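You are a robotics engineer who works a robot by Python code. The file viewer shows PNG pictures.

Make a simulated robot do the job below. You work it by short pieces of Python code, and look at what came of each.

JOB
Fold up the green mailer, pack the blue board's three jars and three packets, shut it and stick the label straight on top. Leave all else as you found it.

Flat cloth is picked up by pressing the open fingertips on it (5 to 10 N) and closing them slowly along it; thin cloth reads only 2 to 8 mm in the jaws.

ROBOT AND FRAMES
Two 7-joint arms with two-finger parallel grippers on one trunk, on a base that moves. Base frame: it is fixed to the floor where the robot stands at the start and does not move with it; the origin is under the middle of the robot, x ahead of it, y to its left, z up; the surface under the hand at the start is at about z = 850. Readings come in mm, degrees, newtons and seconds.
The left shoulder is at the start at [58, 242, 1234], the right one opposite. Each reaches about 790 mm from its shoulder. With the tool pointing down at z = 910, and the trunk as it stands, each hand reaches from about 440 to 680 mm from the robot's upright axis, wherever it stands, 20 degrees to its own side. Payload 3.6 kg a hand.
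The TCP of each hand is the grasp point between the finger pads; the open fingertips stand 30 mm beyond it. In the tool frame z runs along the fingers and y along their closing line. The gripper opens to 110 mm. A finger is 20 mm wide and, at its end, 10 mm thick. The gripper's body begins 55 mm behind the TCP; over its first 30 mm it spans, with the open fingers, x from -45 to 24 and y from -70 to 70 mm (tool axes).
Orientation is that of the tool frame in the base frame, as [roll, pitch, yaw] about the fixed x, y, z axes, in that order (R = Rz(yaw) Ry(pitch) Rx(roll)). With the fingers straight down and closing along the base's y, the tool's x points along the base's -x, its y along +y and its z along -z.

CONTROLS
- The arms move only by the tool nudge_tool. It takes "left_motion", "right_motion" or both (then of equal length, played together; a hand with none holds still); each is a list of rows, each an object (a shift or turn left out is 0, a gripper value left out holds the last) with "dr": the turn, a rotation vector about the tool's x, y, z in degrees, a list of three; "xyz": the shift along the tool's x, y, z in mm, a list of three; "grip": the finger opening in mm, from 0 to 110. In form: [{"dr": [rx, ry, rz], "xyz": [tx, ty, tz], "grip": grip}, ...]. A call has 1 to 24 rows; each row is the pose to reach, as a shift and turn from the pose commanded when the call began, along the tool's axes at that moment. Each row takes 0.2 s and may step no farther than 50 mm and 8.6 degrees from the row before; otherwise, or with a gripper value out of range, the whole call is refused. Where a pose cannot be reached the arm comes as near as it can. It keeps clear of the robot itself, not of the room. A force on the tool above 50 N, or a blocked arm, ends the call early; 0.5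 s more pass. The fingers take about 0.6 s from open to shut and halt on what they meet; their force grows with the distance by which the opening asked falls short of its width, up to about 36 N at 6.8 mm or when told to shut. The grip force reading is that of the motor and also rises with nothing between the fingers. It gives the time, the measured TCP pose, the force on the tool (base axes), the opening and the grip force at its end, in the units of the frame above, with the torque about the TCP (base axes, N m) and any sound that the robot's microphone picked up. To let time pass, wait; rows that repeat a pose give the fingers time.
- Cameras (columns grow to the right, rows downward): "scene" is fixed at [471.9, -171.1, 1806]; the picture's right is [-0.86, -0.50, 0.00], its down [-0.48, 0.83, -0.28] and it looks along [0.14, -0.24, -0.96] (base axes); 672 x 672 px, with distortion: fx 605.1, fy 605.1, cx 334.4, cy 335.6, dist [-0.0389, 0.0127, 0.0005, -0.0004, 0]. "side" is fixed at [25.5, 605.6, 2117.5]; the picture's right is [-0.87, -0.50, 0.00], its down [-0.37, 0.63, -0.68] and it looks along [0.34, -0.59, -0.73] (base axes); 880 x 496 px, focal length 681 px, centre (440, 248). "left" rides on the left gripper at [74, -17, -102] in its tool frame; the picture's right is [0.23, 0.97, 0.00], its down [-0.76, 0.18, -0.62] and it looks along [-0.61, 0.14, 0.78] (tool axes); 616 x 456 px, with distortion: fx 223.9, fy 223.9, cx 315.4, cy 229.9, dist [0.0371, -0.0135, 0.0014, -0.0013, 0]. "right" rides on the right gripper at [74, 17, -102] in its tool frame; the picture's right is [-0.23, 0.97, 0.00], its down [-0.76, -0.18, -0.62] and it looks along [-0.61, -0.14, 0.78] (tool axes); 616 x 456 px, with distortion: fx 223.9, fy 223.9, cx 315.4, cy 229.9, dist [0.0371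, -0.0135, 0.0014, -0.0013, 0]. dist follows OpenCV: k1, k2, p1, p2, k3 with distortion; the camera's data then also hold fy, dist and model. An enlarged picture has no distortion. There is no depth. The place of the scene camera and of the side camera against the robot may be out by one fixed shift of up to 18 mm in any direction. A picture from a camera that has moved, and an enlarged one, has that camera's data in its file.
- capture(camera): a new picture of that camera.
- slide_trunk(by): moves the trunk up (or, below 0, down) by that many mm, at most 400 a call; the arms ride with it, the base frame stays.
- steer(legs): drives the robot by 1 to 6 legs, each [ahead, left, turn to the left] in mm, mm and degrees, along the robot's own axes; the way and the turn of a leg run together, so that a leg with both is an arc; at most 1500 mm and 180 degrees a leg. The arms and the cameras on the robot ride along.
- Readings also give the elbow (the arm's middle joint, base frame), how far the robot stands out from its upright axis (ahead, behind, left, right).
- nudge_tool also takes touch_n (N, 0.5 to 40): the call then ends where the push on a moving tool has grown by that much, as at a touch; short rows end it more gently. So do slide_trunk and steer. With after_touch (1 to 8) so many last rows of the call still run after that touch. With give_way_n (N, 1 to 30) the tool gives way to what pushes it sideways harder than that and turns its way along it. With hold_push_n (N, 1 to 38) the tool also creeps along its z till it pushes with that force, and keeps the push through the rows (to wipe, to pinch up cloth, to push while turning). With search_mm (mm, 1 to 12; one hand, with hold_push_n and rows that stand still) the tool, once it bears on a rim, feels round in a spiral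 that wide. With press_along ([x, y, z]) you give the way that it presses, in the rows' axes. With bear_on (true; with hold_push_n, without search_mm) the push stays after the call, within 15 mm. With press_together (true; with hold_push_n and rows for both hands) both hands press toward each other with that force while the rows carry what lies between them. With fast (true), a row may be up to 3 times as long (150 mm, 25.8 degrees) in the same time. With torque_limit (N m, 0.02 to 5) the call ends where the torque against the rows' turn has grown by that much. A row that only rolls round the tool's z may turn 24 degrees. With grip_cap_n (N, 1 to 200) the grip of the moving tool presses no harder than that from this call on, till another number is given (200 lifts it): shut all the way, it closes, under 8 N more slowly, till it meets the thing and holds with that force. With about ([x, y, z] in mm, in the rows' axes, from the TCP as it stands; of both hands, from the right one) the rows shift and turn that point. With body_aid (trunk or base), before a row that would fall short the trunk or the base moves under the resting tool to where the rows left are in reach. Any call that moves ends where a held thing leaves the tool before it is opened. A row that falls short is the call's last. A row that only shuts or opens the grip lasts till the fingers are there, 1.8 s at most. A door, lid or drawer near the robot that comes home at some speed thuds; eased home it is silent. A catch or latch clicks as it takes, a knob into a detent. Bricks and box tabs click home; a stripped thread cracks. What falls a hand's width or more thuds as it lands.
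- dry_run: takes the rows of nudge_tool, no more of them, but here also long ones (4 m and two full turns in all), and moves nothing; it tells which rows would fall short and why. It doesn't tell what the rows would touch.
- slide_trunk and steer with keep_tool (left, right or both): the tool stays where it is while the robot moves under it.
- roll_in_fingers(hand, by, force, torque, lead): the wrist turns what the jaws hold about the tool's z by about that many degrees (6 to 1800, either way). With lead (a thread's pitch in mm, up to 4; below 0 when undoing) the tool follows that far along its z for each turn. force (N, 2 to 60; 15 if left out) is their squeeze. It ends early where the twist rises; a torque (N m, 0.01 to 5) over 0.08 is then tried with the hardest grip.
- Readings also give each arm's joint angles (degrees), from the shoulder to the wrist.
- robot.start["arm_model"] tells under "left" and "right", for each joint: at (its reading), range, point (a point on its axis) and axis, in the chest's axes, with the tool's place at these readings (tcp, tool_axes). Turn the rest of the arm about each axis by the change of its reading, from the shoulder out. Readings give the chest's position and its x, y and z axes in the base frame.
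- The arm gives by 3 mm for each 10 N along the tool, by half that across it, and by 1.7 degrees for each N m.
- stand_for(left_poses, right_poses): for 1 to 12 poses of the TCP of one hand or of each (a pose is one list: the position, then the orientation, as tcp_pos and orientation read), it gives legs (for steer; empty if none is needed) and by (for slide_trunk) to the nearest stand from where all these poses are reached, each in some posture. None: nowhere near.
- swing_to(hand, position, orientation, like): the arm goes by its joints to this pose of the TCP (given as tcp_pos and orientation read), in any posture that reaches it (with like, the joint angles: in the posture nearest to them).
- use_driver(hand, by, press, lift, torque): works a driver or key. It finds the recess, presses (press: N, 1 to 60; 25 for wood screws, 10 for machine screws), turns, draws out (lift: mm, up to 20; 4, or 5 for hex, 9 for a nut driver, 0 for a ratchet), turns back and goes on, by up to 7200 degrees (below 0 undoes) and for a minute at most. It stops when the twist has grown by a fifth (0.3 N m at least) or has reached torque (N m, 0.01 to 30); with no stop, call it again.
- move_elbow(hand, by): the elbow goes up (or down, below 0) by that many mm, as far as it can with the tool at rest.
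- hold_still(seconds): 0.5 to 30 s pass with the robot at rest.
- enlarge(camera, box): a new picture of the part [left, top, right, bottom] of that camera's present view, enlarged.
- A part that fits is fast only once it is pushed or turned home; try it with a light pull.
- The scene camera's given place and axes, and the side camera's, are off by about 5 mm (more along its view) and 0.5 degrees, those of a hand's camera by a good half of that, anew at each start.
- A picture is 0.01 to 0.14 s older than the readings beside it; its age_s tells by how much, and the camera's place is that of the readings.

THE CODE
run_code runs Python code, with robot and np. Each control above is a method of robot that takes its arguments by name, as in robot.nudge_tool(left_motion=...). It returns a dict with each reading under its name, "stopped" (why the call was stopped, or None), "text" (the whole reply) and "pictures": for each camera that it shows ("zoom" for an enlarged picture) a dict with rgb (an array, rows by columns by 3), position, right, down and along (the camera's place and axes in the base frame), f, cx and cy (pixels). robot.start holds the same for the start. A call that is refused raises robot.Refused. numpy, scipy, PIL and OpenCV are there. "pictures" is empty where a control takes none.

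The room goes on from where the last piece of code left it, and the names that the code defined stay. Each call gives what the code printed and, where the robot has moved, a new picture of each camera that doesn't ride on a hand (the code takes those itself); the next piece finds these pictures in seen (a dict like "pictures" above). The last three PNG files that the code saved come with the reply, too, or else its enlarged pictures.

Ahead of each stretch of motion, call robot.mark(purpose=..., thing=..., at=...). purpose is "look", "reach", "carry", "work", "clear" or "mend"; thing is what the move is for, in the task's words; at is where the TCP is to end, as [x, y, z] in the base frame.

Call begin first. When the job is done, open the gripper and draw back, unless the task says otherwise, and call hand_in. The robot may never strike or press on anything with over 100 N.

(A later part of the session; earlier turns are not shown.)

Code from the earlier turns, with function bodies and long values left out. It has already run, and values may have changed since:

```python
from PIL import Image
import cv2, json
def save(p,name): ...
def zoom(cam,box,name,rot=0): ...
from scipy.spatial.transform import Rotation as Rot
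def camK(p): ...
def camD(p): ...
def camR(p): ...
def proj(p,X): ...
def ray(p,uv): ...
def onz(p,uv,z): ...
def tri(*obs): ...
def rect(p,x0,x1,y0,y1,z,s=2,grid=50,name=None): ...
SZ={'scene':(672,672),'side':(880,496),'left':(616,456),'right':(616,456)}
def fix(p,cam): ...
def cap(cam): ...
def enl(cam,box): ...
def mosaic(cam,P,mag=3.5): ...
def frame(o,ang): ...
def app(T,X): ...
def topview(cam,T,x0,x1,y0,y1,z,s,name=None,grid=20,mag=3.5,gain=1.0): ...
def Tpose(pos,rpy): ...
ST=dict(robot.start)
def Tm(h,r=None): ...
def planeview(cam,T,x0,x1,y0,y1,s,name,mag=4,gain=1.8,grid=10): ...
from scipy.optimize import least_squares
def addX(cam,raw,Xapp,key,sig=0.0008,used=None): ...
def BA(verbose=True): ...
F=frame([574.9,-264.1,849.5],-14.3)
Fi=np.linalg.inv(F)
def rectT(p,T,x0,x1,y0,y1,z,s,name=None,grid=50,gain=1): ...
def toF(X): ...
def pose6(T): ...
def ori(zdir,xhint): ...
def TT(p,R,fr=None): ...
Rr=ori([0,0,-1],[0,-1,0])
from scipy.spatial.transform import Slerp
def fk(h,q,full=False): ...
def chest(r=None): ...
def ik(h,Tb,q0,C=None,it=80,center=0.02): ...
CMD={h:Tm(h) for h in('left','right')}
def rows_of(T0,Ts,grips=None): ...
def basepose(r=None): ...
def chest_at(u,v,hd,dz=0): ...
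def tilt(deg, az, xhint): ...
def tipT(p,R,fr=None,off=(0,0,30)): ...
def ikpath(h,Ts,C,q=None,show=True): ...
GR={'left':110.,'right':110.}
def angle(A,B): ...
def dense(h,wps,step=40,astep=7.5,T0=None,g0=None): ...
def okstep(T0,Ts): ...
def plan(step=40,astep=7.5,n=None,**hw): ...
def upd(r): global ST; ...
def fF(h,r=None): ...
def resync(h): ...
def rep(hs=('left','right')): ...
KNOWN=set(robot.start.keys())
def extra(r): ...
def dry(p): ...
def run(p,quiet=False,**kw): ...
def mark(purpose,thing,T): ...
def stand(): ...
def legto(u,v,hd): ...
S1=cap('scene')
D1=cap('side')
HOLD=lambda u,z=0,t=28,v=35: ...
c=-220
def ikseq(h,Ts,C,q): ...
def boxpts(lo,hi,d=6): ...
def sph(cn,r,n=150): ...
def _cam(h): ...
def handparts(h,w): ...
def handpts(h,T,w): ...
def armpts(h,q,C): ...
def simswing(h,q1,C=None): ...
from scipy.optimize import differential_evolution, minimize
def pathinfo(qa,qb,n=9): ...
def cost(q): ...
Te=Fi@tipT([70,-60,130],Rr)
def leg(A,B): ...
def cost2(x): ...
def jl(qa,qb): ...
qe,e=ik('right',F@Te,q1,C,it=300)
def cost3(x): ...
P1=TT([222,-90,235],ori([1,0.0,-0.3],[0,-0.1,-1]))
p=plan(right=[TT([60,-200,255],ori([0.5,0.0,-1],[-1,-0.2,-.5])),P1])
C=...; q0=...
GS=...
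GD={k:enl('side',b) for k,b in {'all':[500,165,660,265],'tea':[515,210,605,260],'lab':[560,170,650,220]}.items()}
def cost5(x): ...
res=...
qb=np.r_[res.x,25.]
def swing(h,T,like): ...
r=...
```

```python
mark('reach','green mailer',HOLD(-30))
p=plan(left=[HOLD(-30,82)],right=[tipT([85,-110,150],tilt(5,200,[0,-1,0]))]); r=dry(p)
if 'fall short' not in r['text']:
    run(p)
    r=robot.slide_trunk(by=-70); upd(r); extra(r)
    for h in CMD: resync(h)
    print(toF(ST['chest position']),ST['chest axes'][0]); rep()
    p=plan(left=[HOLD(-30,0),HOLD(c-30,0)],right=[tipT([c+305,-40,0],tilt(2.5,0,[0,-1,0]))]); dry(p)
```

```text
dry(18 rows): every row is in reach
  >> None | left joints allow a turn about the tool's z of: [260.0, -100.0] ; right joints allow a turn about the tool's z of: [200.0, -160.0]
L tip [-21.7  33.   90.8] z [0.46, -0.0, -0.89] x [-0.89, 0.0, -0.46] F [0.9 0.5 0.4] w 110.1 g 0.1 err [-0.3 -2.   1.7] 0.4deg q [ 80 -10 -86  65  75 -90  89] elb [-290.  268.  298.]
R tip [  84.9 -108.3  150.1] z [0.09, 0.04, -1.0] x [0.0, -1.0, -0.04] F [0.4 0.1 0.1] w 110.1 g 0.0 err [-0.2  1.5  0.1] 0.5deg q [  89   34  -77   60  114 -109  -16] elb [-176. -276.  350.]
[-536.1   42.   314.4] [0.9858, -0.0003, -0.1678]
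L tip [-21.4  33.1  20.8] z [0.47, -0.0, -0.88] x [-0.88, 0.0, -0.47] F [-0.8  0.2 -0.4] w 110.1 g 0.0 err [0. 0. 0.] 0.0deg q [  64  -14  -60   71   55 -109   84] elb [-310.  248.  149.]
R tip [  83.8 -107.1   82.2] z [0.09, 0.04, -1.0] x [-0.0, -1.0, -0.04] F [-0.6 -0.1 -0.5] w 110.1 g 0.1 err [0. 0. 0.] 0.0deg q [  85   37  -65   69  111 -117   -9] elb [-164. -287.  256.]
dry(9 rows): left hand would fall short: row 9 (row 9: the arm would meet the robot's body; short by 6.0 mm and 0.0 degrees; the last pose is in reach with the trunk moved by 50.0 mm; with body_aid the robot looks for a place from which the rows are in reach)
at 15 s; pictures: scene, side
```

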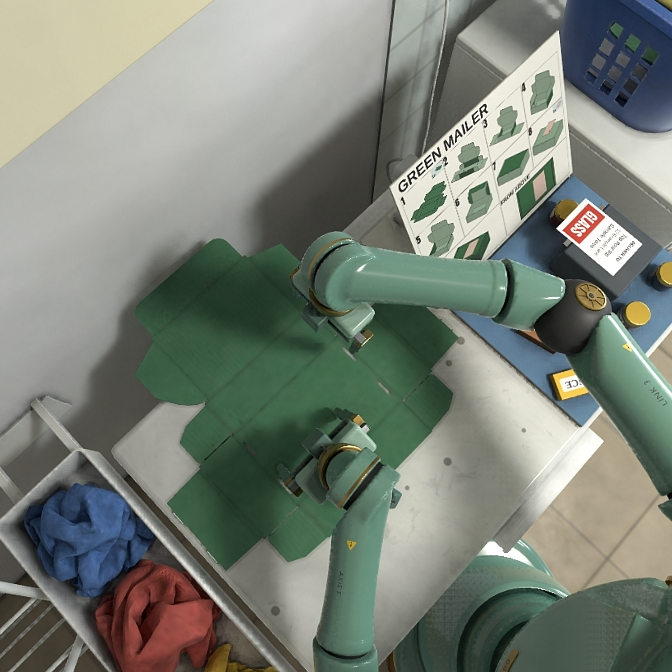

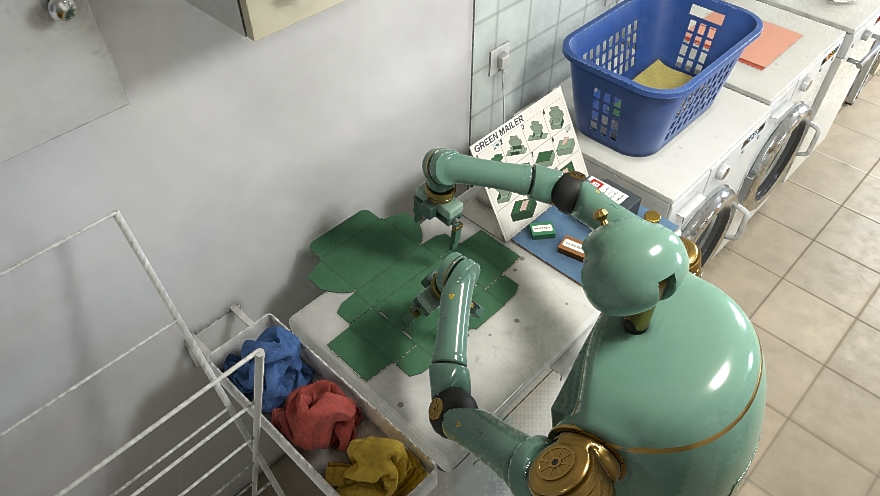

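```python
def line(h,T,step,g=None,astep=4):
    T0=CMD[h]; n=max(1,int(np.ceil(max(np.linalg.norm(T[:3,3]-T0[:3,3])/step,angle(T0,T)/astep)-1e-6)))
    sl=Slerp([0,1],Rot.from_matrix([T0[:3,:3],T[:3,:3]])); out=[]
    for k in range(1,n+1):
        M=np.eye(4);M[:3,:3]=sl(k/n).as_matrix();M[:3,3]=T0[:3,3]+(T[:3,3]-T0[:3,3])*k/n; out.append((M,GR[h] if g is None else GR[h]+(g-GR[h])*k/n))
    return out
def chain(h,segs):
    keep=(CMD[h].copy(),GR[h]); out=[]
    for s in segs:
        o=line(h,*s); out+=o; CMD[h],GR[h]=o[-1]
    CMD[h],GR[h]=keep; return out
def shift(T,d,fr=None):
    M=T.copy(); M[:3,3]+=(F if fr is None else fr)[:3,:3]@np.array(d,float); return M
def tooldir(h,d,fr=None): return [float(v) for v in CMD[h][:3,:3].T@((F if fr is None else fr)[:3,:3]@np.array(d,float))]
c=-222
dry({'left':chain('left',[(HOLD(-30,0,22),5),(HOLD(c-30,0,15),20)])})
p={'left':chain('left',[(HOLD(-30,4,24),5),(HOLD(-30,-6,24),1)])}
r=run(p,touch_n=4)
print(toF(app(Tm('left'),[[10,60,30],[10,-60,30]])), ST['left_torque'])
```

```text
dry(14 rows): every row is in reach
  >> stopped in row 6 (left hand): the force on the tool changed by as much as was asked; the commanded pose now lies on the row's line, as far along as the tool got | left joints allow a turn about the tool's z of: [260.0, -100.0] ; stopped in row 6 (left hand): the force on the tool changed by as much as was asked; the commanded pose now lies on the row's line, as far along as the tool got
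L tip [-21.1  35.2   7.2] z [0.41, 0.0, -0.91] x [-0.91, 0.0, -0.41] F [-0.   0.9  0.9] w 110.1 g 0.1 err [0. 0. 0.] 0.0deg q [  64  -15  -59   66   57 -109   82] elb [-310.  238.  153.]
[[-30.2  95.2   3.2]
 [-30.2 -24.8   2.9]] [-0.05, 0.0, 0.03]
at 16 s; pictures: scene, side
```

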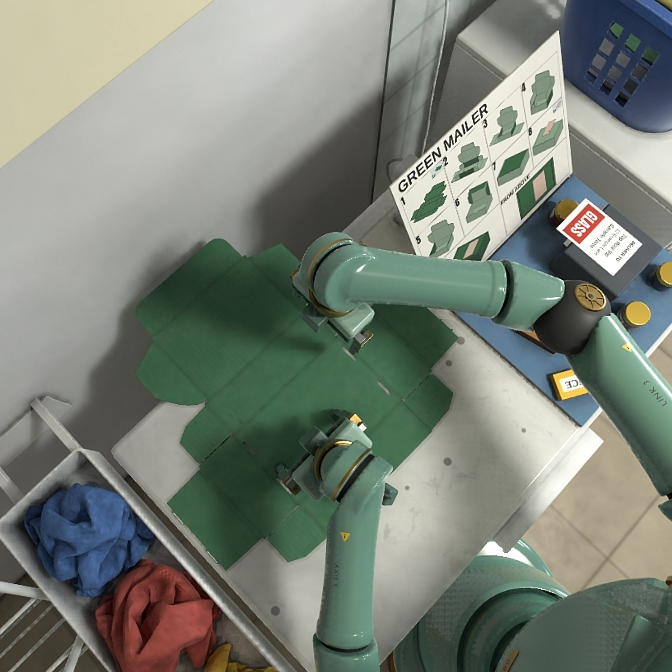

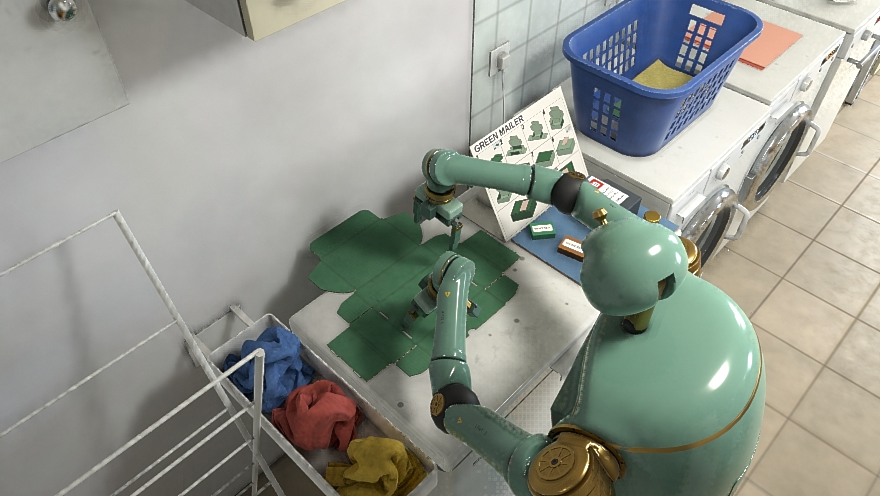

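```python
def extra(r):
    ls=[l for l in r['text'].split('\n') if l.split(':')[0] not in KNOWN and 'joints allow' not in l]
    if ls: print('  >>',' ; '.join(ls))
mark('carry','green mailer',HOLD(c-30,0,16))
p={'left':chain('left',[(HOLD(-30,-2,24),1),(HOLD(-40,-2,24),5),(HOLD(c-20,-2,16),18),(HOLD(c-30,-2,16),5)])}
r=run(p,hold_push_n=14,press_along=tooldir('left',[0,0,-1]),bear_on=True)
print(toF(app(Tm('left'),[[10,60,30],[10,-60,30]])), ST['left_torque'])
```

```text
>> left_still pressing with: 14
L tip [-239.4   34.6    6. ] z [0.28, 0.0, -0.96] x [-0.96, -0.01, -0.28] F [ 3.1 -0.9  8.6] w 110.0 g 0.1 err [ 0.2 -0.1  2.4] 0.0deg q [  50   -4  -72  113  101 -164  147] elb [-363.  284.   84.]
[[-249.5   94.5    3.2]
 [-248.6  -25.5    3.2]] [0.08, -0.11, 0.04]
at 20 s; pictures: scene, side
```

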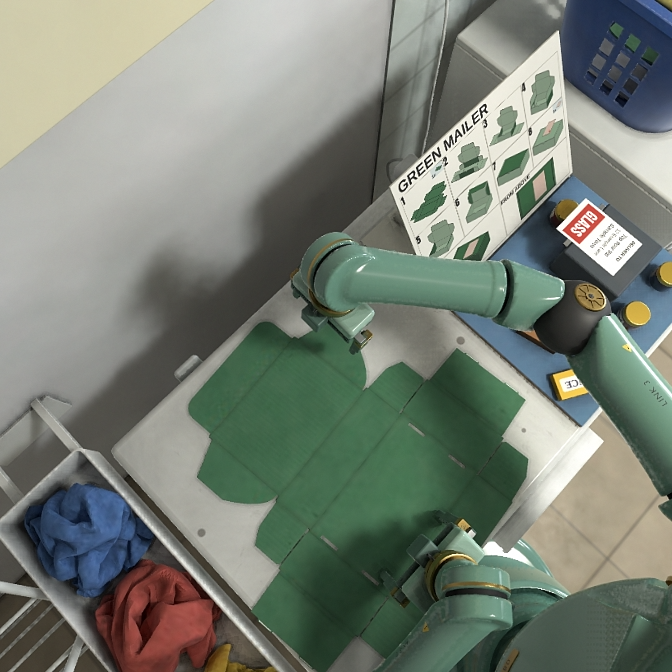

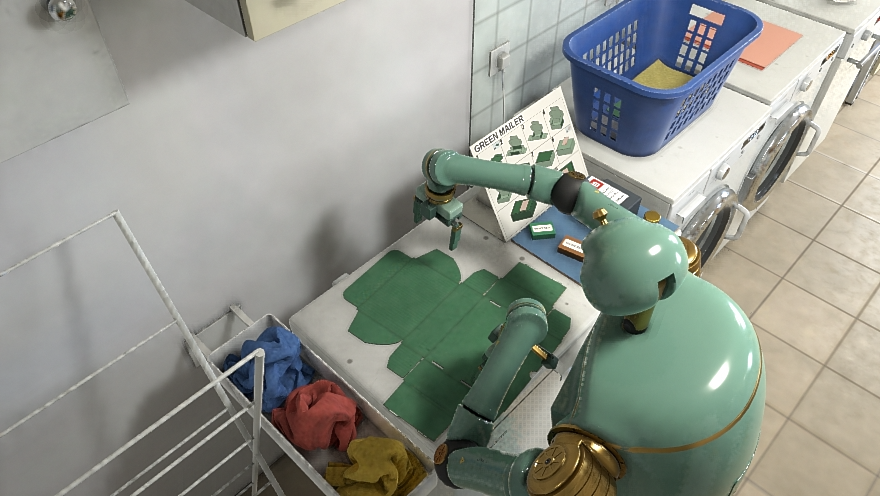

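```python
mark('work','green mailer',Tm('left'))
r=robot.move_elbow(hand='left',by=130); upd(r); extra(r); rep(['left'])
BX=F@frame([-219,0,0],-0.3)
M=topview('scene',BX,-160,370,-280,280,2.8,2.5,'a.png',gain=1.3,mag=2.6)
```

```text
L tip [-241.    34.1    6.5] z [0.28, 0.0, -0.96] x [-0.96, -0.01, -0.28] F [ 2.4  0.5 10.1] w 110.1 g 0.1 err [-1.3 -0.6  2.9] 0.3deg q [  80    0  -94  113   95 -119  138] elb [-282.  323.  204.]
at 21 s; pictures: scene, side, a.png
```

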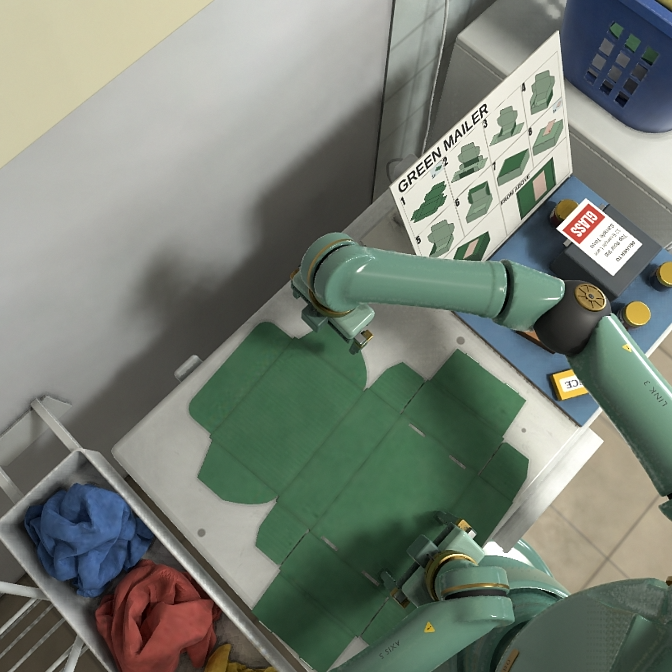

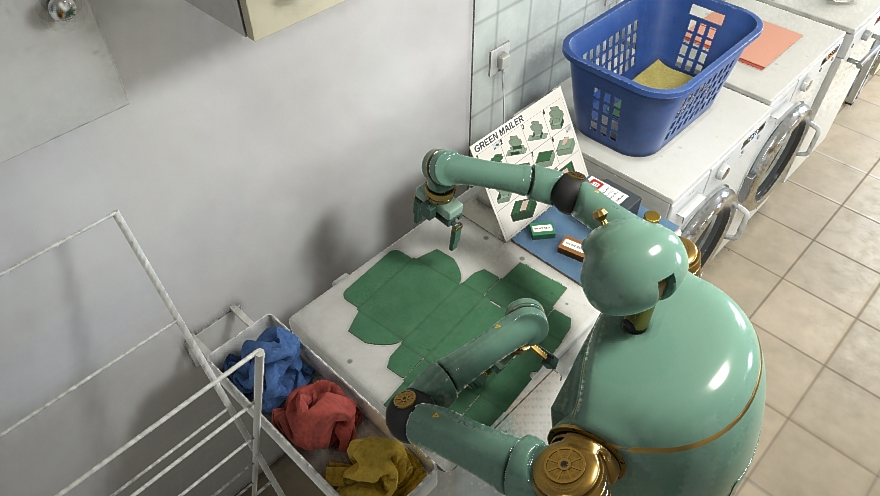

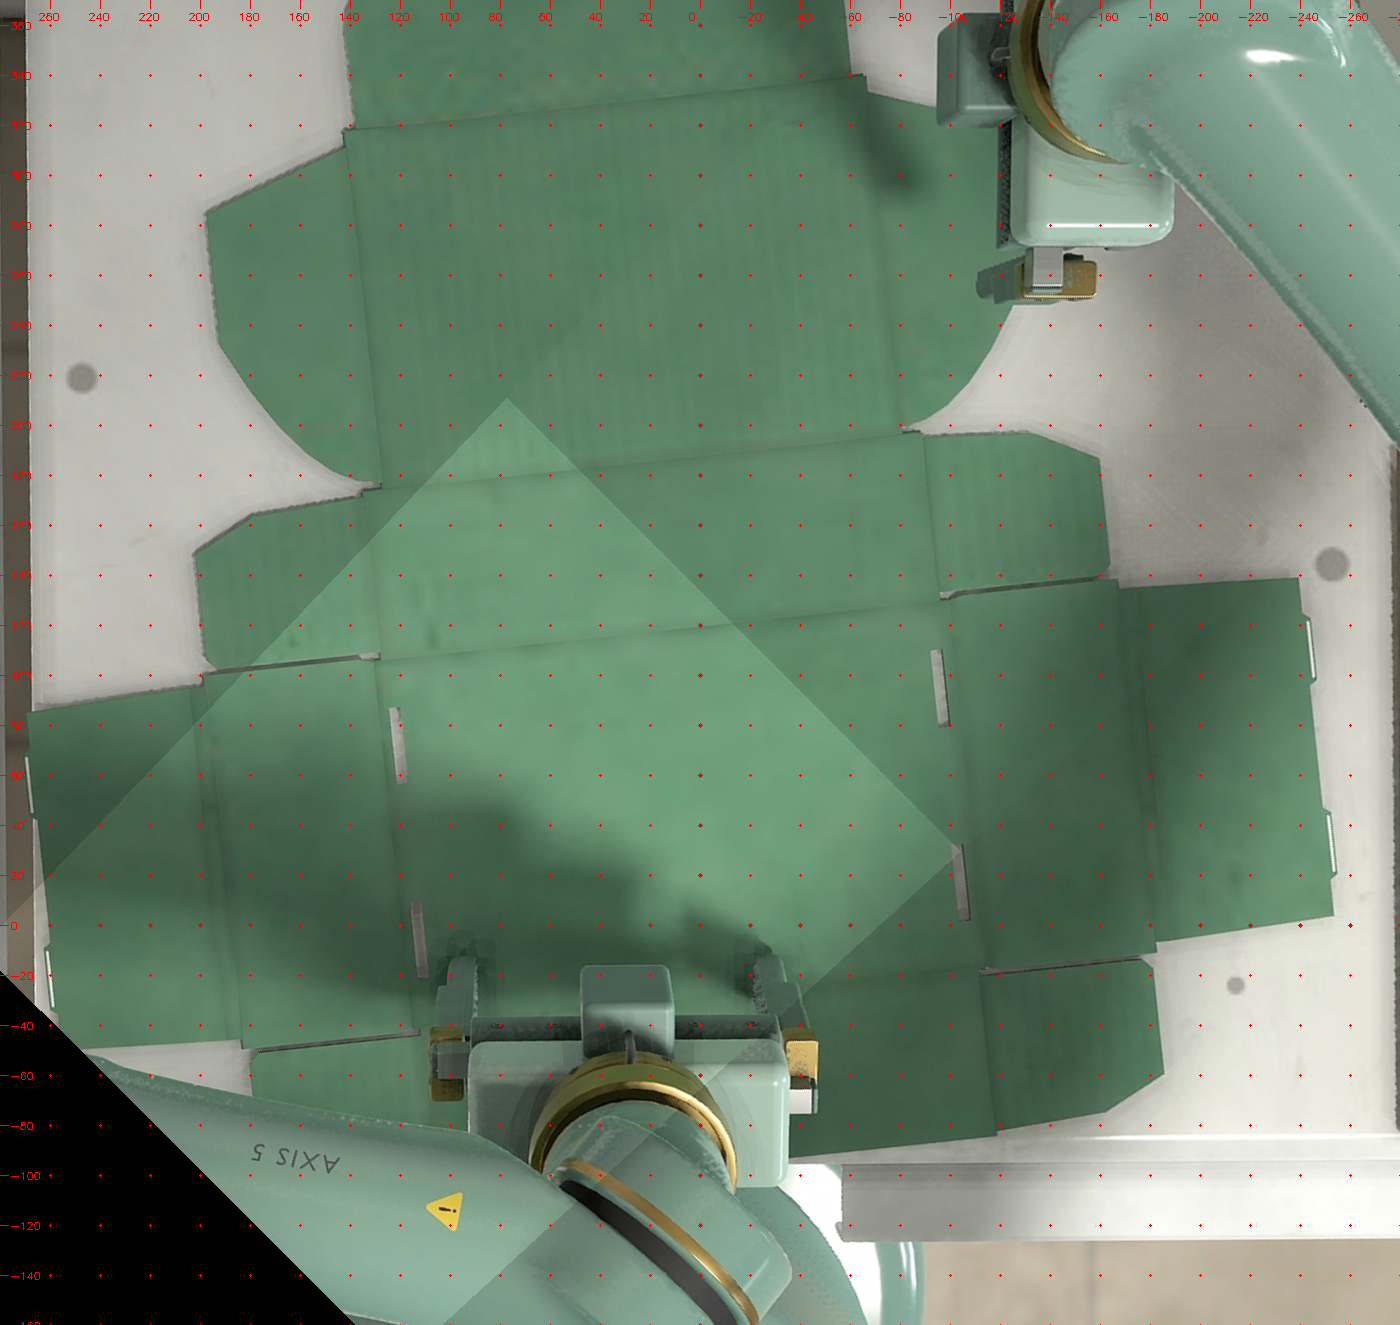

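```python
BXm=BX@frame([44.6,8.2,0],6.04); Bi=np.linalg.inv(BXm)
for n,(cc,rr) in dict(tkL=(343,129),tkR=(865,74),hgL=(381,486),hgR=(903,431),bwL=(362,494),flL1=(205,213),flL2=(219,346),flL0=(344,146),earL1=(252,513),earL2=(193,552),earL3=(205,660),earL4=(217,669),owR1=(1118,579),owR2=(1157,952),iwR1=(1298,578),iwR2=(1334,915),iwR0=(1120,588),tab1=(1309,618),tab2=(1316,680),fwR=(997,1135),eR1=(1106,1111),eR2=(1164,1073),eR3=(1153,965),eR4=(1142,959),eR0=(981,974),cBR=(940,599),cBL=(380,659)).items():
    print(n,app(Bi@BX,[370-rr/2.5,280-cc/2.5,0])[:2],end=' ')
TH=2.8
def mir(P_): return [(u,-v) for u,v in P_]
def neg(P_): return [(-u,v) for u,v in P_]
ear=[(77,112.5),(77,178),(81,181.5),(123,181.5),(136.5,157),(139,112.5)]
flap=[(143,105),(143.5,112),(149,125),(160,137.5),(178,151),(203,163),(257,163),(278.5,105)]
PAN={ # name:(parent,polygon,hinge point,hinge axis (positive folds up))
'base':(None,[(-73,-115),(-73,115),(73,115),(73,-115)],None,None),
'front':('base',[(-73,-112.5),(-73,112.5),(-141,112.5),(-141,-112.5)],(-73,0),(0,1)),
'back':('base',[(73,-112.5),(73,112.5),(141,112.5),(141,-112.5)],(73,0),(0,-1)),
'eFL':('front',neg(ear),(0,112.5),(1,0)),'eFR':('front',mir(neg(ear)),(0,-112.5),(-1,0)),
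'eBL':('back',ear,(0,112.5),(1,0)),'eBR':('back',mir(ear),(0,-112.5),(-1,0)),
'lid':('back',[(141,-105),(141,105),(285,105),(285,-105)],(141,0),(0,-1)),
'fL':('lid',flap,(0,105),(1,0)),'fR':('lid',mir(flap),(0,-105),(-1,0)),
'tuck':('lid',[(285,-100),(285,100),(326,100),(337,97),(344.5,89),(347.5,78),(347.5,-78),(344.5,-89),(337,-97),(326,-100)],(285,0),(0,-1))}
for s,n in ((1,'L'),(-1,'R')):
    m=(lambda x:x) if s==1 else mir
    PAN['o'+n]=('base',m([(-75,115),(75,115),(75,184),(-75,184)]),(0,115*s),(s,0))
    PAN['s'+n]=('o'+n,m([(-71.3,184),(71.3,184),(71,190),(-71,190)]),(0,184*s),(s,0))
    PAN['i'+n]=('s'+n,m([(-71,190),(71,190),(68,256),(-68,256)]),(0,190*s),(s,0))
HZ=TH/2
def panT(st):
    out={'base':F@frame([st['u'],st['v'],0],st['a'])}
    for k,(par,poly,hp,ax) in PAN.items():
        if par is None: continue
        R=Rot.from_rotvec(np.array([ax[0],ax[1],0.])*np.radians(st.get(k,0))).as_matrix(); p_=np.array([hp[0],hp[1],HZ])
        M=np.eye(4);M[:3,:3]=R;M[:3,3]=p_-R@p_; out[k]=out[par]@M
    return out
def bframe(st=None): st=st or BS; return F@frame([st['u'],st['v'],0],st['a'])
def overlay(p,st,gain=1.3,hands=False,col=(255,60,60)):
    im=np.clip(255*(p['rgb']/255.)**(1/gain),0,255).astype(np.uint8).copy()
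    for k,T in panT(st).items():
        P_=np.array(PAN[k][1],float); P_=np.vstack([np.linspace(a,b,8) for a,b in zip(P_,np.roll(P_,-1,0))])
        uv=proj(p,app(T,np.c_[P_,np.full(len(P_),HZ)]))
        for a,b in zip(uv,uv[1:]):
            if min(a.min(),b.min())>-3000 and max(a.max(),b.max())<5000: cv2.line(im,tuple((a*16).astype(int).tolist()),tuple((b*16).astype(int).tolist()),col,1,cv2.LINE_AA,4)
    return im
def zbox(cam,X,mar=10):
    base=RAWF[cam] if cam in RAWF else cap(cam); uv=proj(base,X); W,H=SZ[cam]
    l,t=uv.min(0)-mar; r_,b=uv.max(0)+mar; w=max(r_-l,(b-t)*W/H,W/6); w=min(w,W); hh=w*H/W
    l=np.clip((l+r_)/2-w/2,0,W-w); t=np.clip((t+b)/2-hh/2,0,H-hh)
    return enl(cam,[l,t,l+w,t+hh])
RAWF={'scene':S1,'side':D1}
def allpts(st,keys=None): return np.vstack([app(T,np.c_[np.array(PAN[k][1],float),np.zeros(len(PAN[k][1]))]) for k,T in panT(st).items() if keys is None or k in keys])
def sv(im,name,s=1):
    im=Image.fromarray(np.ascontiguousarray(im))
    if s!=1: im=im.resize((int(im.width*s),int(im.height*s)),Image.LANCZOS)
    im.save(name)
x=Fi@BXm; BS={'u':x[0,3],'v':x[1,3],'a':5.74}; print(BS)
zs=zbox('scene',allpts(BS)); zd=zbox('side',allpts(BS))
sv(overlay(zs,BS),'a.png',1.4); sv(overlay(zd,BS),'b.png',1.4); sv(overlay(cap('right'),BS),'c.png',1.5)
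for uu in (95,110,125): print(uu,robot.dry_run(right_motion=rows_of(CMD['right'],[tipT([uu,-20,0],tilt(2.5,0,[0,-1,0]))]))['text'])
```

```text
tkL [286.4 105. ] tkR [ 286.4 -104.9] hgL [142.8 105. ] hgR [ 142.7 -105. ] bwL [140.5 112.8] flL1 [258.8 163.5] flL2 [205.3 163.5] flL0 [279.6 105.4] earL1 [137.5 157.4] earL2 [124.5 182.5] earL3 [ 81.  182.3] earL4 [ 76.9 177.9] owR1 [  74.8 -184.3] owR2 [ -75.2 -184.1] iwR1 [  67.6 -255.9] iwR2 [ -67.9 -256.1] iwR0 [  71.2 -184.7] tab1 [  51.3 -258.6] tab2 [  26.3 -258.8] fwR [-141.2 -112.8] eR1 [-136.3 -157.1] eR2 [-123.6 -181.8] eR3 [ -80.2 -182. ] eR4 [ -77.3 -177.8] eR0 [ -76.5 -113.2] cBR [  74.4 -112.6] cBL [ 74.1 112.6] {'u': np.float64(-174.35767646234723), 'v': np.float64(7.966363609547614), 'a': 5.74}
95 every row is in reach
110 right hand would fall short: row 1 (row 1: the arm is stretched; short by 9.0 mm and 1.0 degrees; the last pose is in reach with the trunk moved by -150.0 mm; with body_aid the robot looks for a place from which the rows are in reach)
125 right hand would fall short: row 1 (row 1: the arm is stretched; short by 26.0 mm and 1.0 degrees; the last pose is in reach with the trunk moved by -150.0 mm; with body_aid the robot looks for a place from which the rows are in reach)
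at 21 s; pictures: scene, side, a.png, b.png, c.png
```

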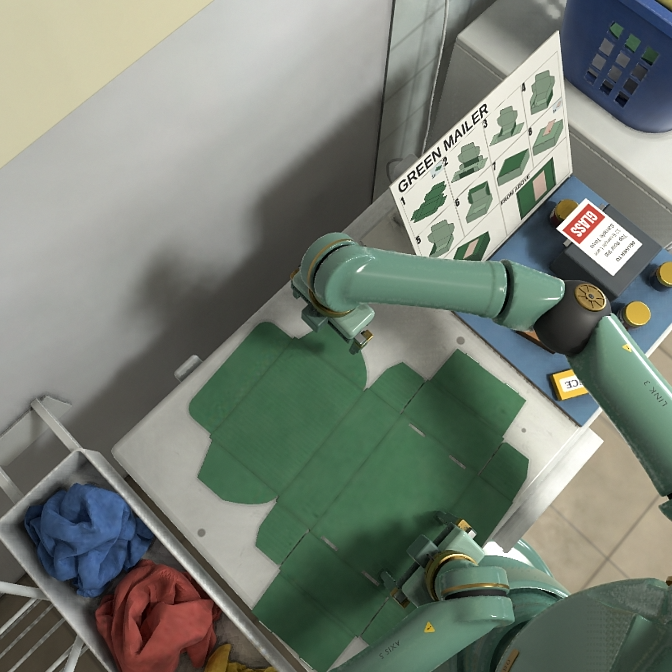

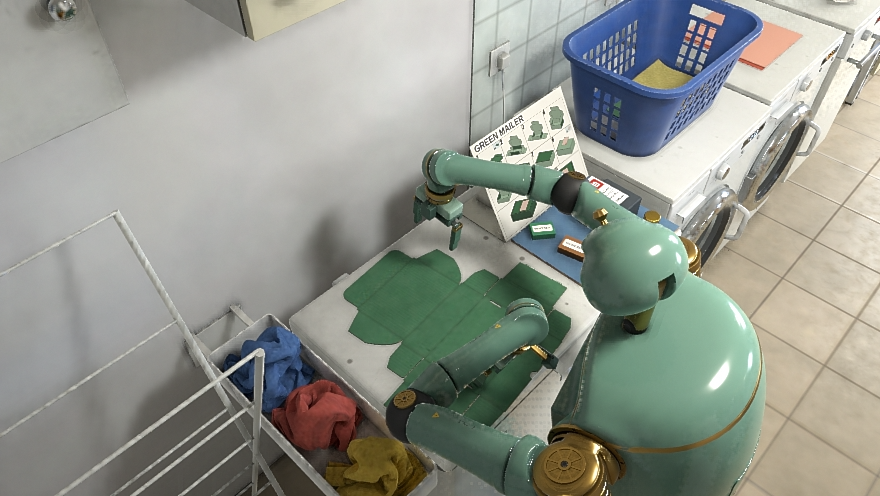

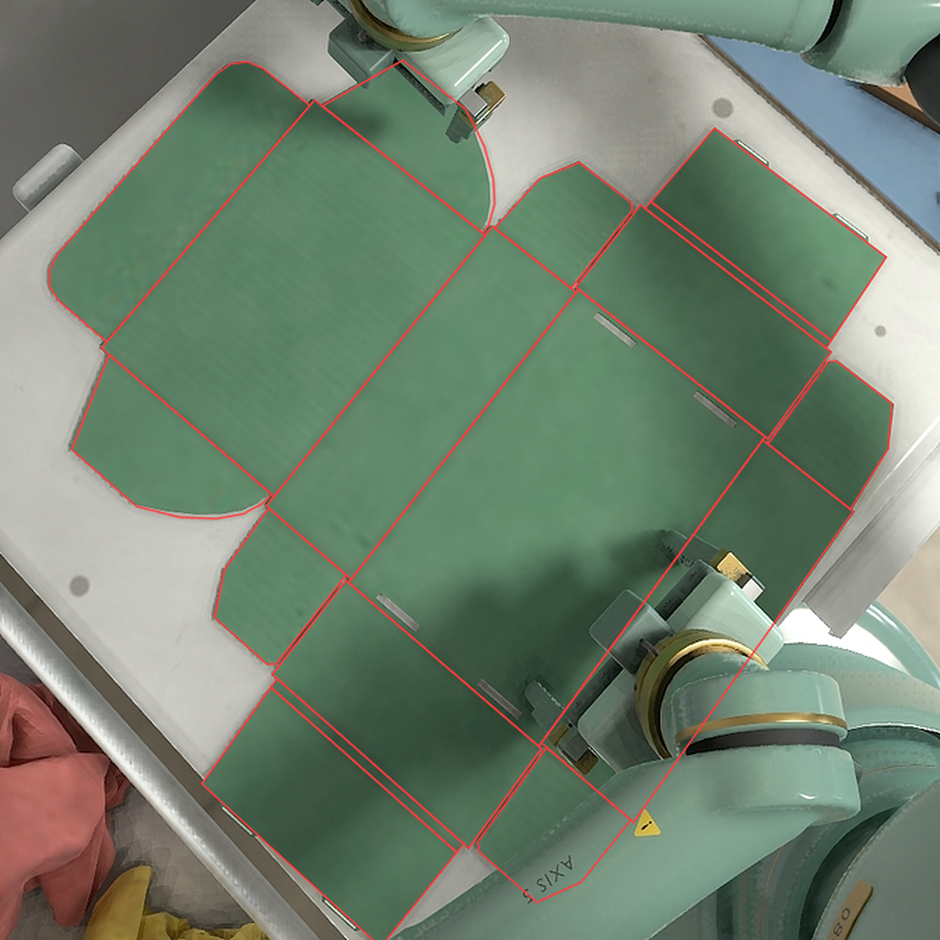

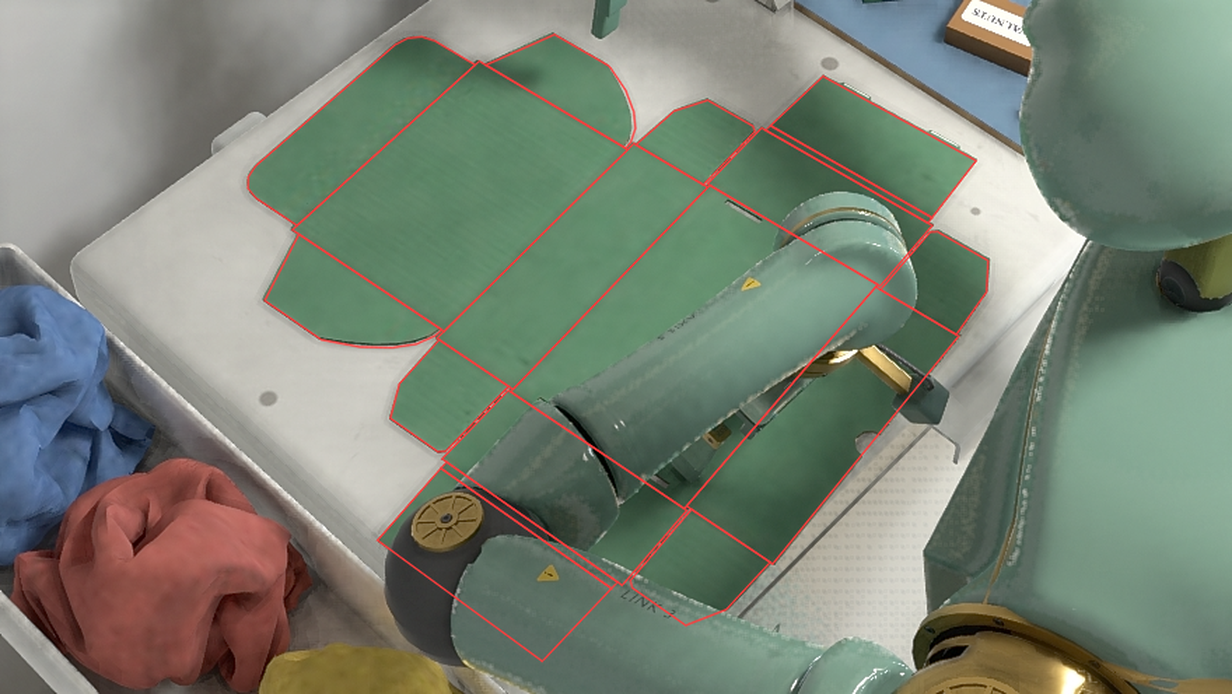

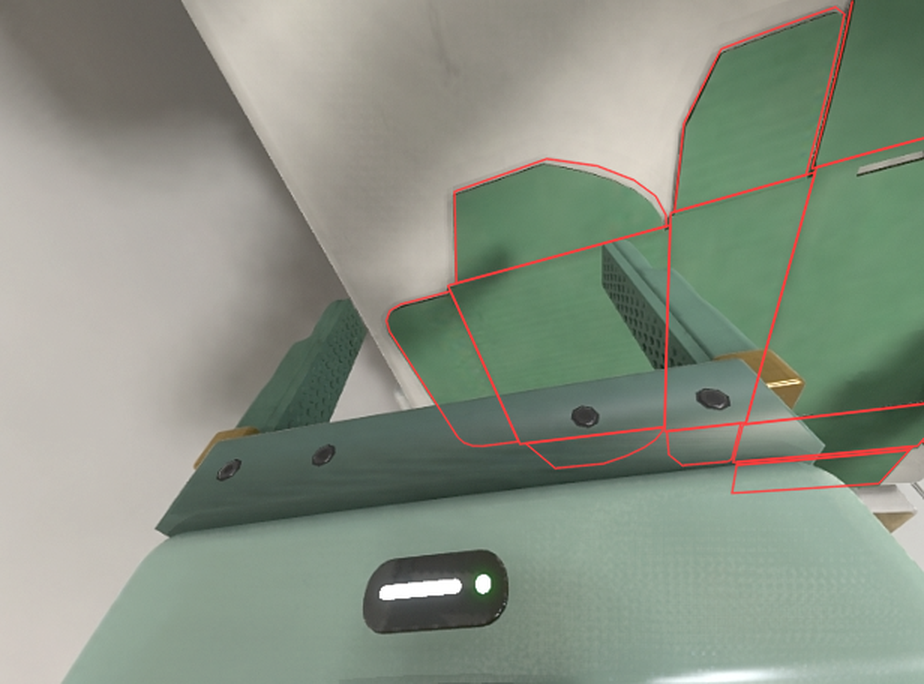

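```python
flap=[(143,105),(144,112),(149,121),(160,133),(180,149),(205,163.5),(258.8,163.5),(279.6,105)]
PAN['fL']=('lid',flap,(0,105),(1,0)); PAN['fR']=('lid',mir(flap),(0,-105),(-1,0))
PAN['lid']=('back',[(141.3,-105),(141.3,105),(286.4,105),(286.4,-105)],(141.3,0),(0,-1))
PAN['tuck']=('lid',[(286.4,-100),(286.4,100),(327,100),(338,97),(345.7,89),(348.8,78),(348.8,-78),(345.7,-89),(338,-97),(327,-100)],(286.4,0),(0,-1))
_BODY=np.vstack([boxpts([-22,-65,-95],[24,65,-55],5),boxpts([-45,-18,-100],[-22,18,-62],5)])
def HB(st,u,v,z,t): return tipT([u,v,3+z],tilt(t,180,[-1,0,0]),bframe(st),off=(10,0,30))
goal={'u':-216,'v':0,'a':0}
mark('mend','green mailer',HB(goal,-28,30,0,18))
CMD['left']=CMD['left']; 
p=plan(left=[shift(Tm('left'),[3,0,7]),HB(BS,-30,30,7,18),HB(BS,-28,30,1,18)],step=12); r=dry(p)
run(p)
p={'left':chain('left',[(HB(BS,-28,30,-4,18),1.7),(HB(BS,-28,30,-4.1,18),.05),(HB(goal,-28,30,-4,18),4)])}
r=run(p,hold_push_n=18,press_along=tooldir('left',[0,0,-1]),bear_on=True); print(ST['left_torque'])
```

```text
dry(5 rows): every row is in reach
L tip [-199.5   36.7    7.3] z [0.29, 0.03, -0.96] x [-0.95, -0.09, -0.3] F [-1.1  0.7  2.9] w 110.1 g 0.0 err [-3.3  0.8  0.4] 0.9deg q [  81   -1  -92  105   93 -117  135] elb [-283.  317.  212.]
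  >> left_still pressing with: 18
L tip [-234.3   31.6    6.4] z [0.31, -0.0, -0.95] x [-0.95, 0.01, -0.31] F [ 5.8  1.4 16.6] w 110.1 g 0.0 err [0.2 0.2 4.5] 0.0deg q [  81   -1  -95  113   93 -118  138] elb [-283.  317.  212.]
[0.15, -0.19, -0.08]
at 26 s; pictures: scene, side
```

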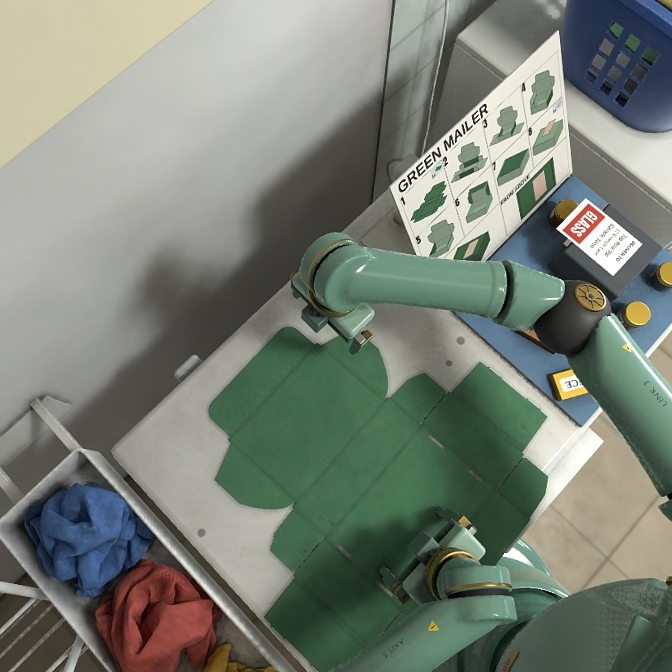

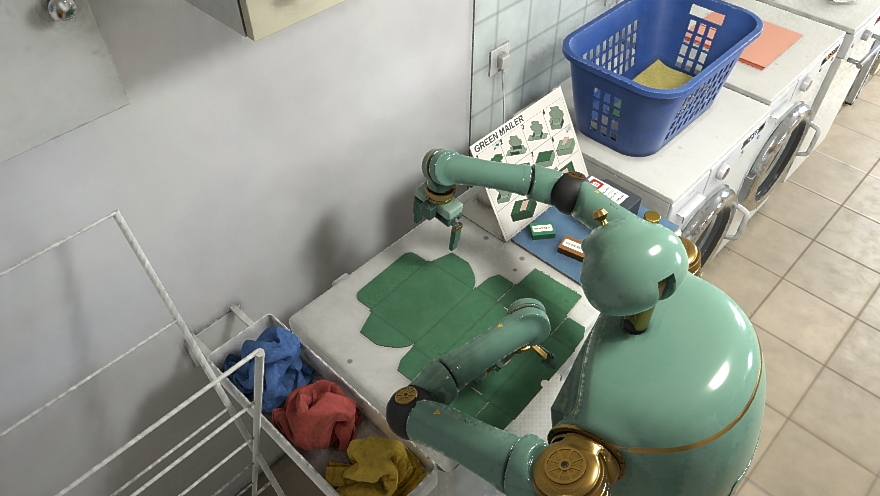

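```python
from matplotlib.path import Path as MPath
```

```text
Traceback (most recent call last):
  File "code34", line 2, in <module>
    from matplotlib.path import Path as MPath
ModuleNotFoundError: No module named 'matplotlib'
at 26 s; pictures: none, as the robot has not moved
```

```python
from scipy.ndimage import map_coordinates
def inpoly(P_,poly):
    x,y=P_[:,0],P_[:,1]; ins=np.zeros(len(P_),bool); pl=np.array(poly,float)
    for (x1,y1),(x2,y2) in zip(pl,np.roll(pl,-1,0)):
        if y1!=y2: ins^=((y1>y)!=(y2>y))&(x<(x2-x1)*(y-y1)/(y2-y1)+x1)
    return ins
def robotballs():
    Cs=[];Rs=[]
    for h in('left','right'):
        T=Tm(h); w=ST[h+'_width']; hp=handparts(h,w)
        for k,v in hp.items():
            v=v[::5] if k!='wrist' else v[::2]; Cs.append(app(T,v)); Rs.append(np.full(len(v),7 if k[0]=='f' else 14))
        a=app(F,armpts(h,ST[h+'_joint angles'],chest())); a=np.vstack([a,(a[1:]+a[:-1])/2]); Cs.append(a); Rs.append(np.full(len(a),56))
    return np.vstack(Cs),np.concatenate(Rs)
def visible(p,X,Ts,own,balls):
    o=np.array(p['position'],float); vis=np.ones(len(X),bool)
    for k,T in Ts.items():
        Ti=np.linalg.inv(T); a=app(Ti,o); b=app(Ti,X); t=(HZ-a[2])/(b[:,2]-a[2]+1e-9); hit=a+(b-a)*t[:,None]
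        d=np.linalg.norm(b-hit,axis=1)
        vis&=~((t>0)&(t<1)&(d>4)&inpoly(hit,PAN[k][1])&(own!=k))
    if balls is not None:
        Cs,Rs=balls; d=X-o; L_=np.linalg.norm(d,axis=1); d/=L_[:,None]; cc=Cs-o; n2=(cc**2).sum(1); keep=n2>(Rs+25)**2
        t=d@cc[keep].T; dist2=n2[keep]-t*t
        vis&=~((dist2<Rs[keep]**2)&(t>0)&(t<L_[:,None])).any(1)
    return vis
def edges(st,keys=None):
    out=[]
    for k,(par,poly,hp,ax) in PAN.items():
        if (keys and k not in keys) or k in('sL','sR'): continue
        pl=np.array(poly,float)
        for a,b in zip(pl,np.roll(pl,-1,0)):
            L_=np.linalg.norm(b-a); n=int(L_/7)
            if n<1: continue
            d=(b-a)/L_; mid=(a+b)/2; skip=False
            for kk,(pp,_,h2,a2) in PAN.items():
                if (kk==k or pp==k) and h2 is not None:
                    nrm=np.array([-a2[1],a2[0]])
                    if abs((a-h2)@nrm)<.6 and abs((b-h2)@nrm)<.6 and abs(st.get(kk,0))<35: skip=True
            if not skip:
                for s in (np.arange(n)+.5)/n: out.append((k,a+(b-a)*s,d))
    return out
def fit(st,free,pics,keys=None,R0=14,iters=6,rob=True,verbose=True):
    st=dict(st); balls=robotballs() if rob else None
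    ims=[cv2.GaussianBlur(np.sqrt(p['rgb'].astype(np.float32)),(0,0),0.9) for p in pics]
    def pts(s,E,own):
        Ts=panT(s); X=np.zeros((len(E),3)); 
        for k in set(own): m=own==k; X[m]=app(Ts[k],E[m])
        return X
    for it in range(iters):
        Rr_=max(3,R0*0.6**it); E=edges(st,keys); own=np.array([e[0] for e in E]); E0=np.array([[*e[1],HZ] for e in E]); E1=E0+np.array([[*e[2],0] for e in E])
        X=pts(st,E0,own); X1=pts(st,E1,own); Ts=panT(st); meas=[]
        for p,im in zip(pics,ims):
            uv=proj(p,X); t=proj(p,X1)-uv; sc=p['f']/np.linalg.norm(X-np.array(p['position']),axis=1)
            t/=np.linalg.norm(t,axis=1)[:,None]+1e-9; n=np.c_[-t[:,1],t[:,0]]; H,W=im.shape[:2]
            m=visible(p,X,Ts,own,balls)&(uv[:,0]>5)&(uv[:,0]<W-5)&(uv[:,1]>5)&(uv[:,1]<H-5)
            if m.sum()<3: continue
            s=np.linspace(-1,1,41)[None]*(Rr_*sc[m])[:,None]
            def samp(off): 
                return sum(np.stack([map_coordinates(im[...,c_],[uv[m,1,None]+n[m,1,None]*(s+off)+t[m,1,None]*j,uv[m,0,None]+n[m,0,None]*(s+off)+t[m,0,None]*j],order=1,mode='nearest') for c_ in range(3)],-1) for j in(-2,0,2))/3
            g=np.linalg.norm(samp(1.2)-samp(-1.2),axis=-1); gw=np.minimum(g,2.5+0.1*g)*np.exp(-.5*np.linspace(-1,1,41)**2)
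            j=gw.argmax(1); ii=np.arange(len(j)); ok=g[ii,j]>0.45
            idx=np.where(m)[0][ok]; meas.append((p,idx,uv[idx]+n[idx]*s[ii,j][ok][:,None],n[idx],sc[idx]))
        x0=np.array([st.get(k,0) for k in free],float)
        def res(x):
            X=pts({**st,**dict(zip(free,x))},E0,own)
            return np.concatenate([((proj(p,X[idx])-q)*n).sum(1)/sc for p,idx,q,n,sc in meas]+[(x-x0)*0.05])
        r=least_squares(res,x0,loss='cauchy',f_scale=max(1,Rr_/4)); st.update({k:round(float(v),1) for k,v in zip(free,r.x)})
    if verbose: print('fit',{k:st[k] for k in free},'n',len(r.fun),'inl %.2f'%(np.abs(r.fun)<1.6).mean())
    return st
def look(st,keys=None,cams=('scene','side'),mar=14):
    return [zbox(c_,allpts(st,keys),mar) if c_ in RAWF else cap(c_) for c_ in cams]
def show(pics,st,raw=False,gain=1.3):
    for p,n in zip(pics,'abc'):
        im=overlay(p,st,gain)
        if raw: im=np.hstack([np.clip(255*(p['rgb']/255.)**(1/gain),0,255).astype(np.uint8),im])
        sv(im,n+'.png',1 if raw else 1.4)
pics=look(goal); BS=fit(goal,['u','v','a'],pics)
for p_ in pics+[cap('right'),cap('left')]: fit(BS,['u','v','a'],[p_],R0=6)
show(pics[:1],BS)
```

```text
fit {'u': -204.2, 'v': 1.8, 'a': 3.3} n 444 inl 0.98
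fit {'u': -204.0, 'v': 2.1, 'a': 3.3} n 246 inl 0.96
fit {'u': -204.3, 'v': 0.7, 'a': 3.5} n 203 inl 1.00
fit {'u': -204.1, 'v': 3.0, 'a': 3.5} n 55 inl 0.98
fit {'u': -202.4, 'v': 6.5, 'a': 3.7} n 38 inl 0.92
at 26 s; pictures: a.png
```

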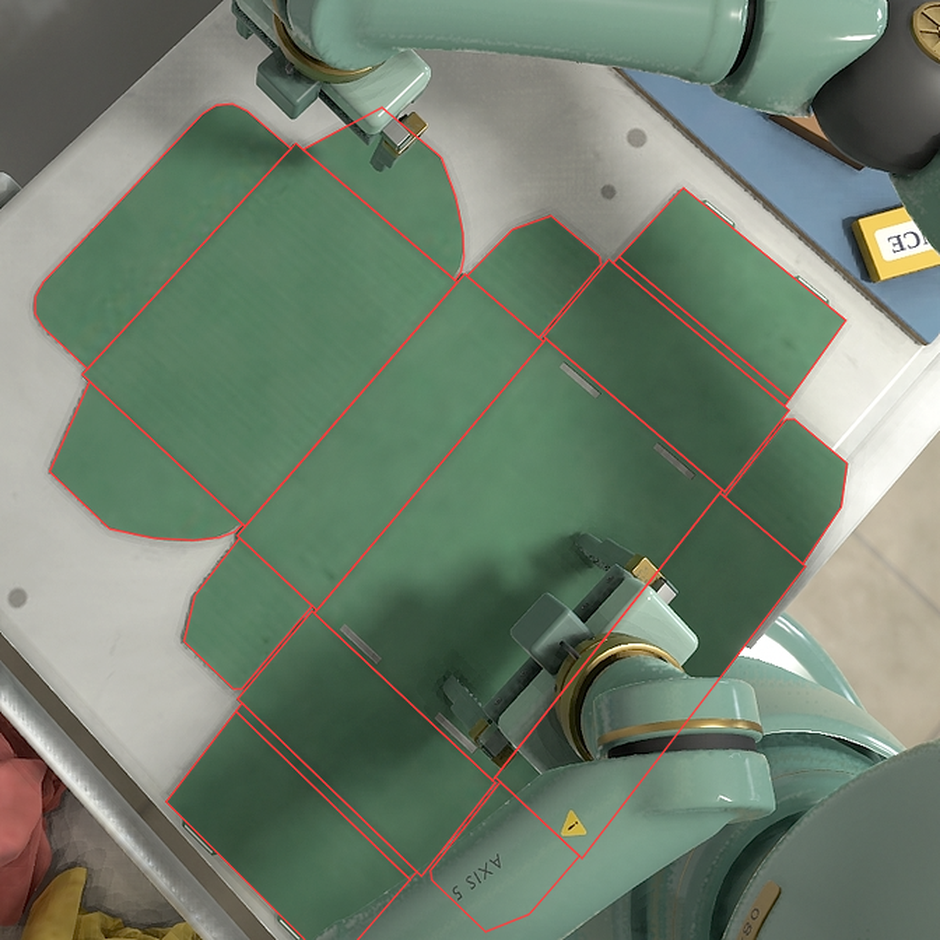

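```python
def padT(u,v,z,R,sy,w=110,st=None): # pose that puts the tip edge of the pad on side sy at (u,v,z) of the box frame
    return tipT([u,v,z],R,bframe(st),off=(0,sy*w/2,30))
Rt=tilt(2.0,0,[0,-1,0]); VW=-60
T1=padT(353.5,VW,5,Rt,-1)
p=plan(right=[padT(353.5,VW,25,Rt,-1),T1],step=25); r=dry(p); dry(plan(right=[padT(354,VW,-3,Rt,-1)]))
if 'fall short' not in r['text']:
    mark('reach','green mailer',T1)
    run(p)
    r=run({'right':line('right',padT(353.5,VW,-4,Rt,-1),0.8)},touch_n=3)
    def inbox(h,X,st=None): return app(np.linalg.inv(bframe(st))@Tm(h),X)
    print(inbox('right',[[0,-55,30],[0,-65,30],[0,55,30]]),ST['right_torque'],toF(ST['chest position'])); rep(['left'])
    save(enl('right',[130,130,330,278]),'a.png')
```

```text
dry(5 rows): every row is in reach
dry(3 rows): every row is in reach
  >> left_still pressing with: 18
R tip [ 98.5 -39.    5. ] z [-0.04, -0.0, -1.0] x [0.06, -1.0, 0.0] F [0.5 0.5 0. ] w 110.1 g 0.0 err [ 1.3  1.9 -1.9] 0.4deg q [  84   15  -66   36  102 -111  -26] elb [-149. -171.  239.]
  >> left_still pressing with: 18 ; stopped in row 5 (right hand): the force on the tool changed by as much as was asked; the commanded pose now lies on the row's line, as far along as the tool got
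R tip [ 98.4 -40.5   3. ] z [-0.04, -0.0, -1.0] x [0.06, -1.0, 0.0] F [-0.8 -0.4  1. ] w 110.0 g 0.0 err [0. 0. 0.] 0.0deg q [  84   15  -66   36  102 -110  -26] elb [-152. -168.  242.]
[[354.6 -59.5   1. ]
 [364.6 -59.5   0.6]
 [244.7 -59.9   5. ]] [-0.04, -0.03, -0.02] [-536.7   41.5  315.2]
L tip [-234.7   31.3    6.3] z [0.31, -0.0, -0.95] x [-0.95, 0.0, -0.31] F [ 4.7  1.3 18.7] w 110.1 g 0.0 err [-0.2 -0.1  4.4] 0.1deg q [  81   -1  -95  113   93 -118  138] elb [-283.  317.  212.]
at 30 s; pictures: scene, side, a.png
```

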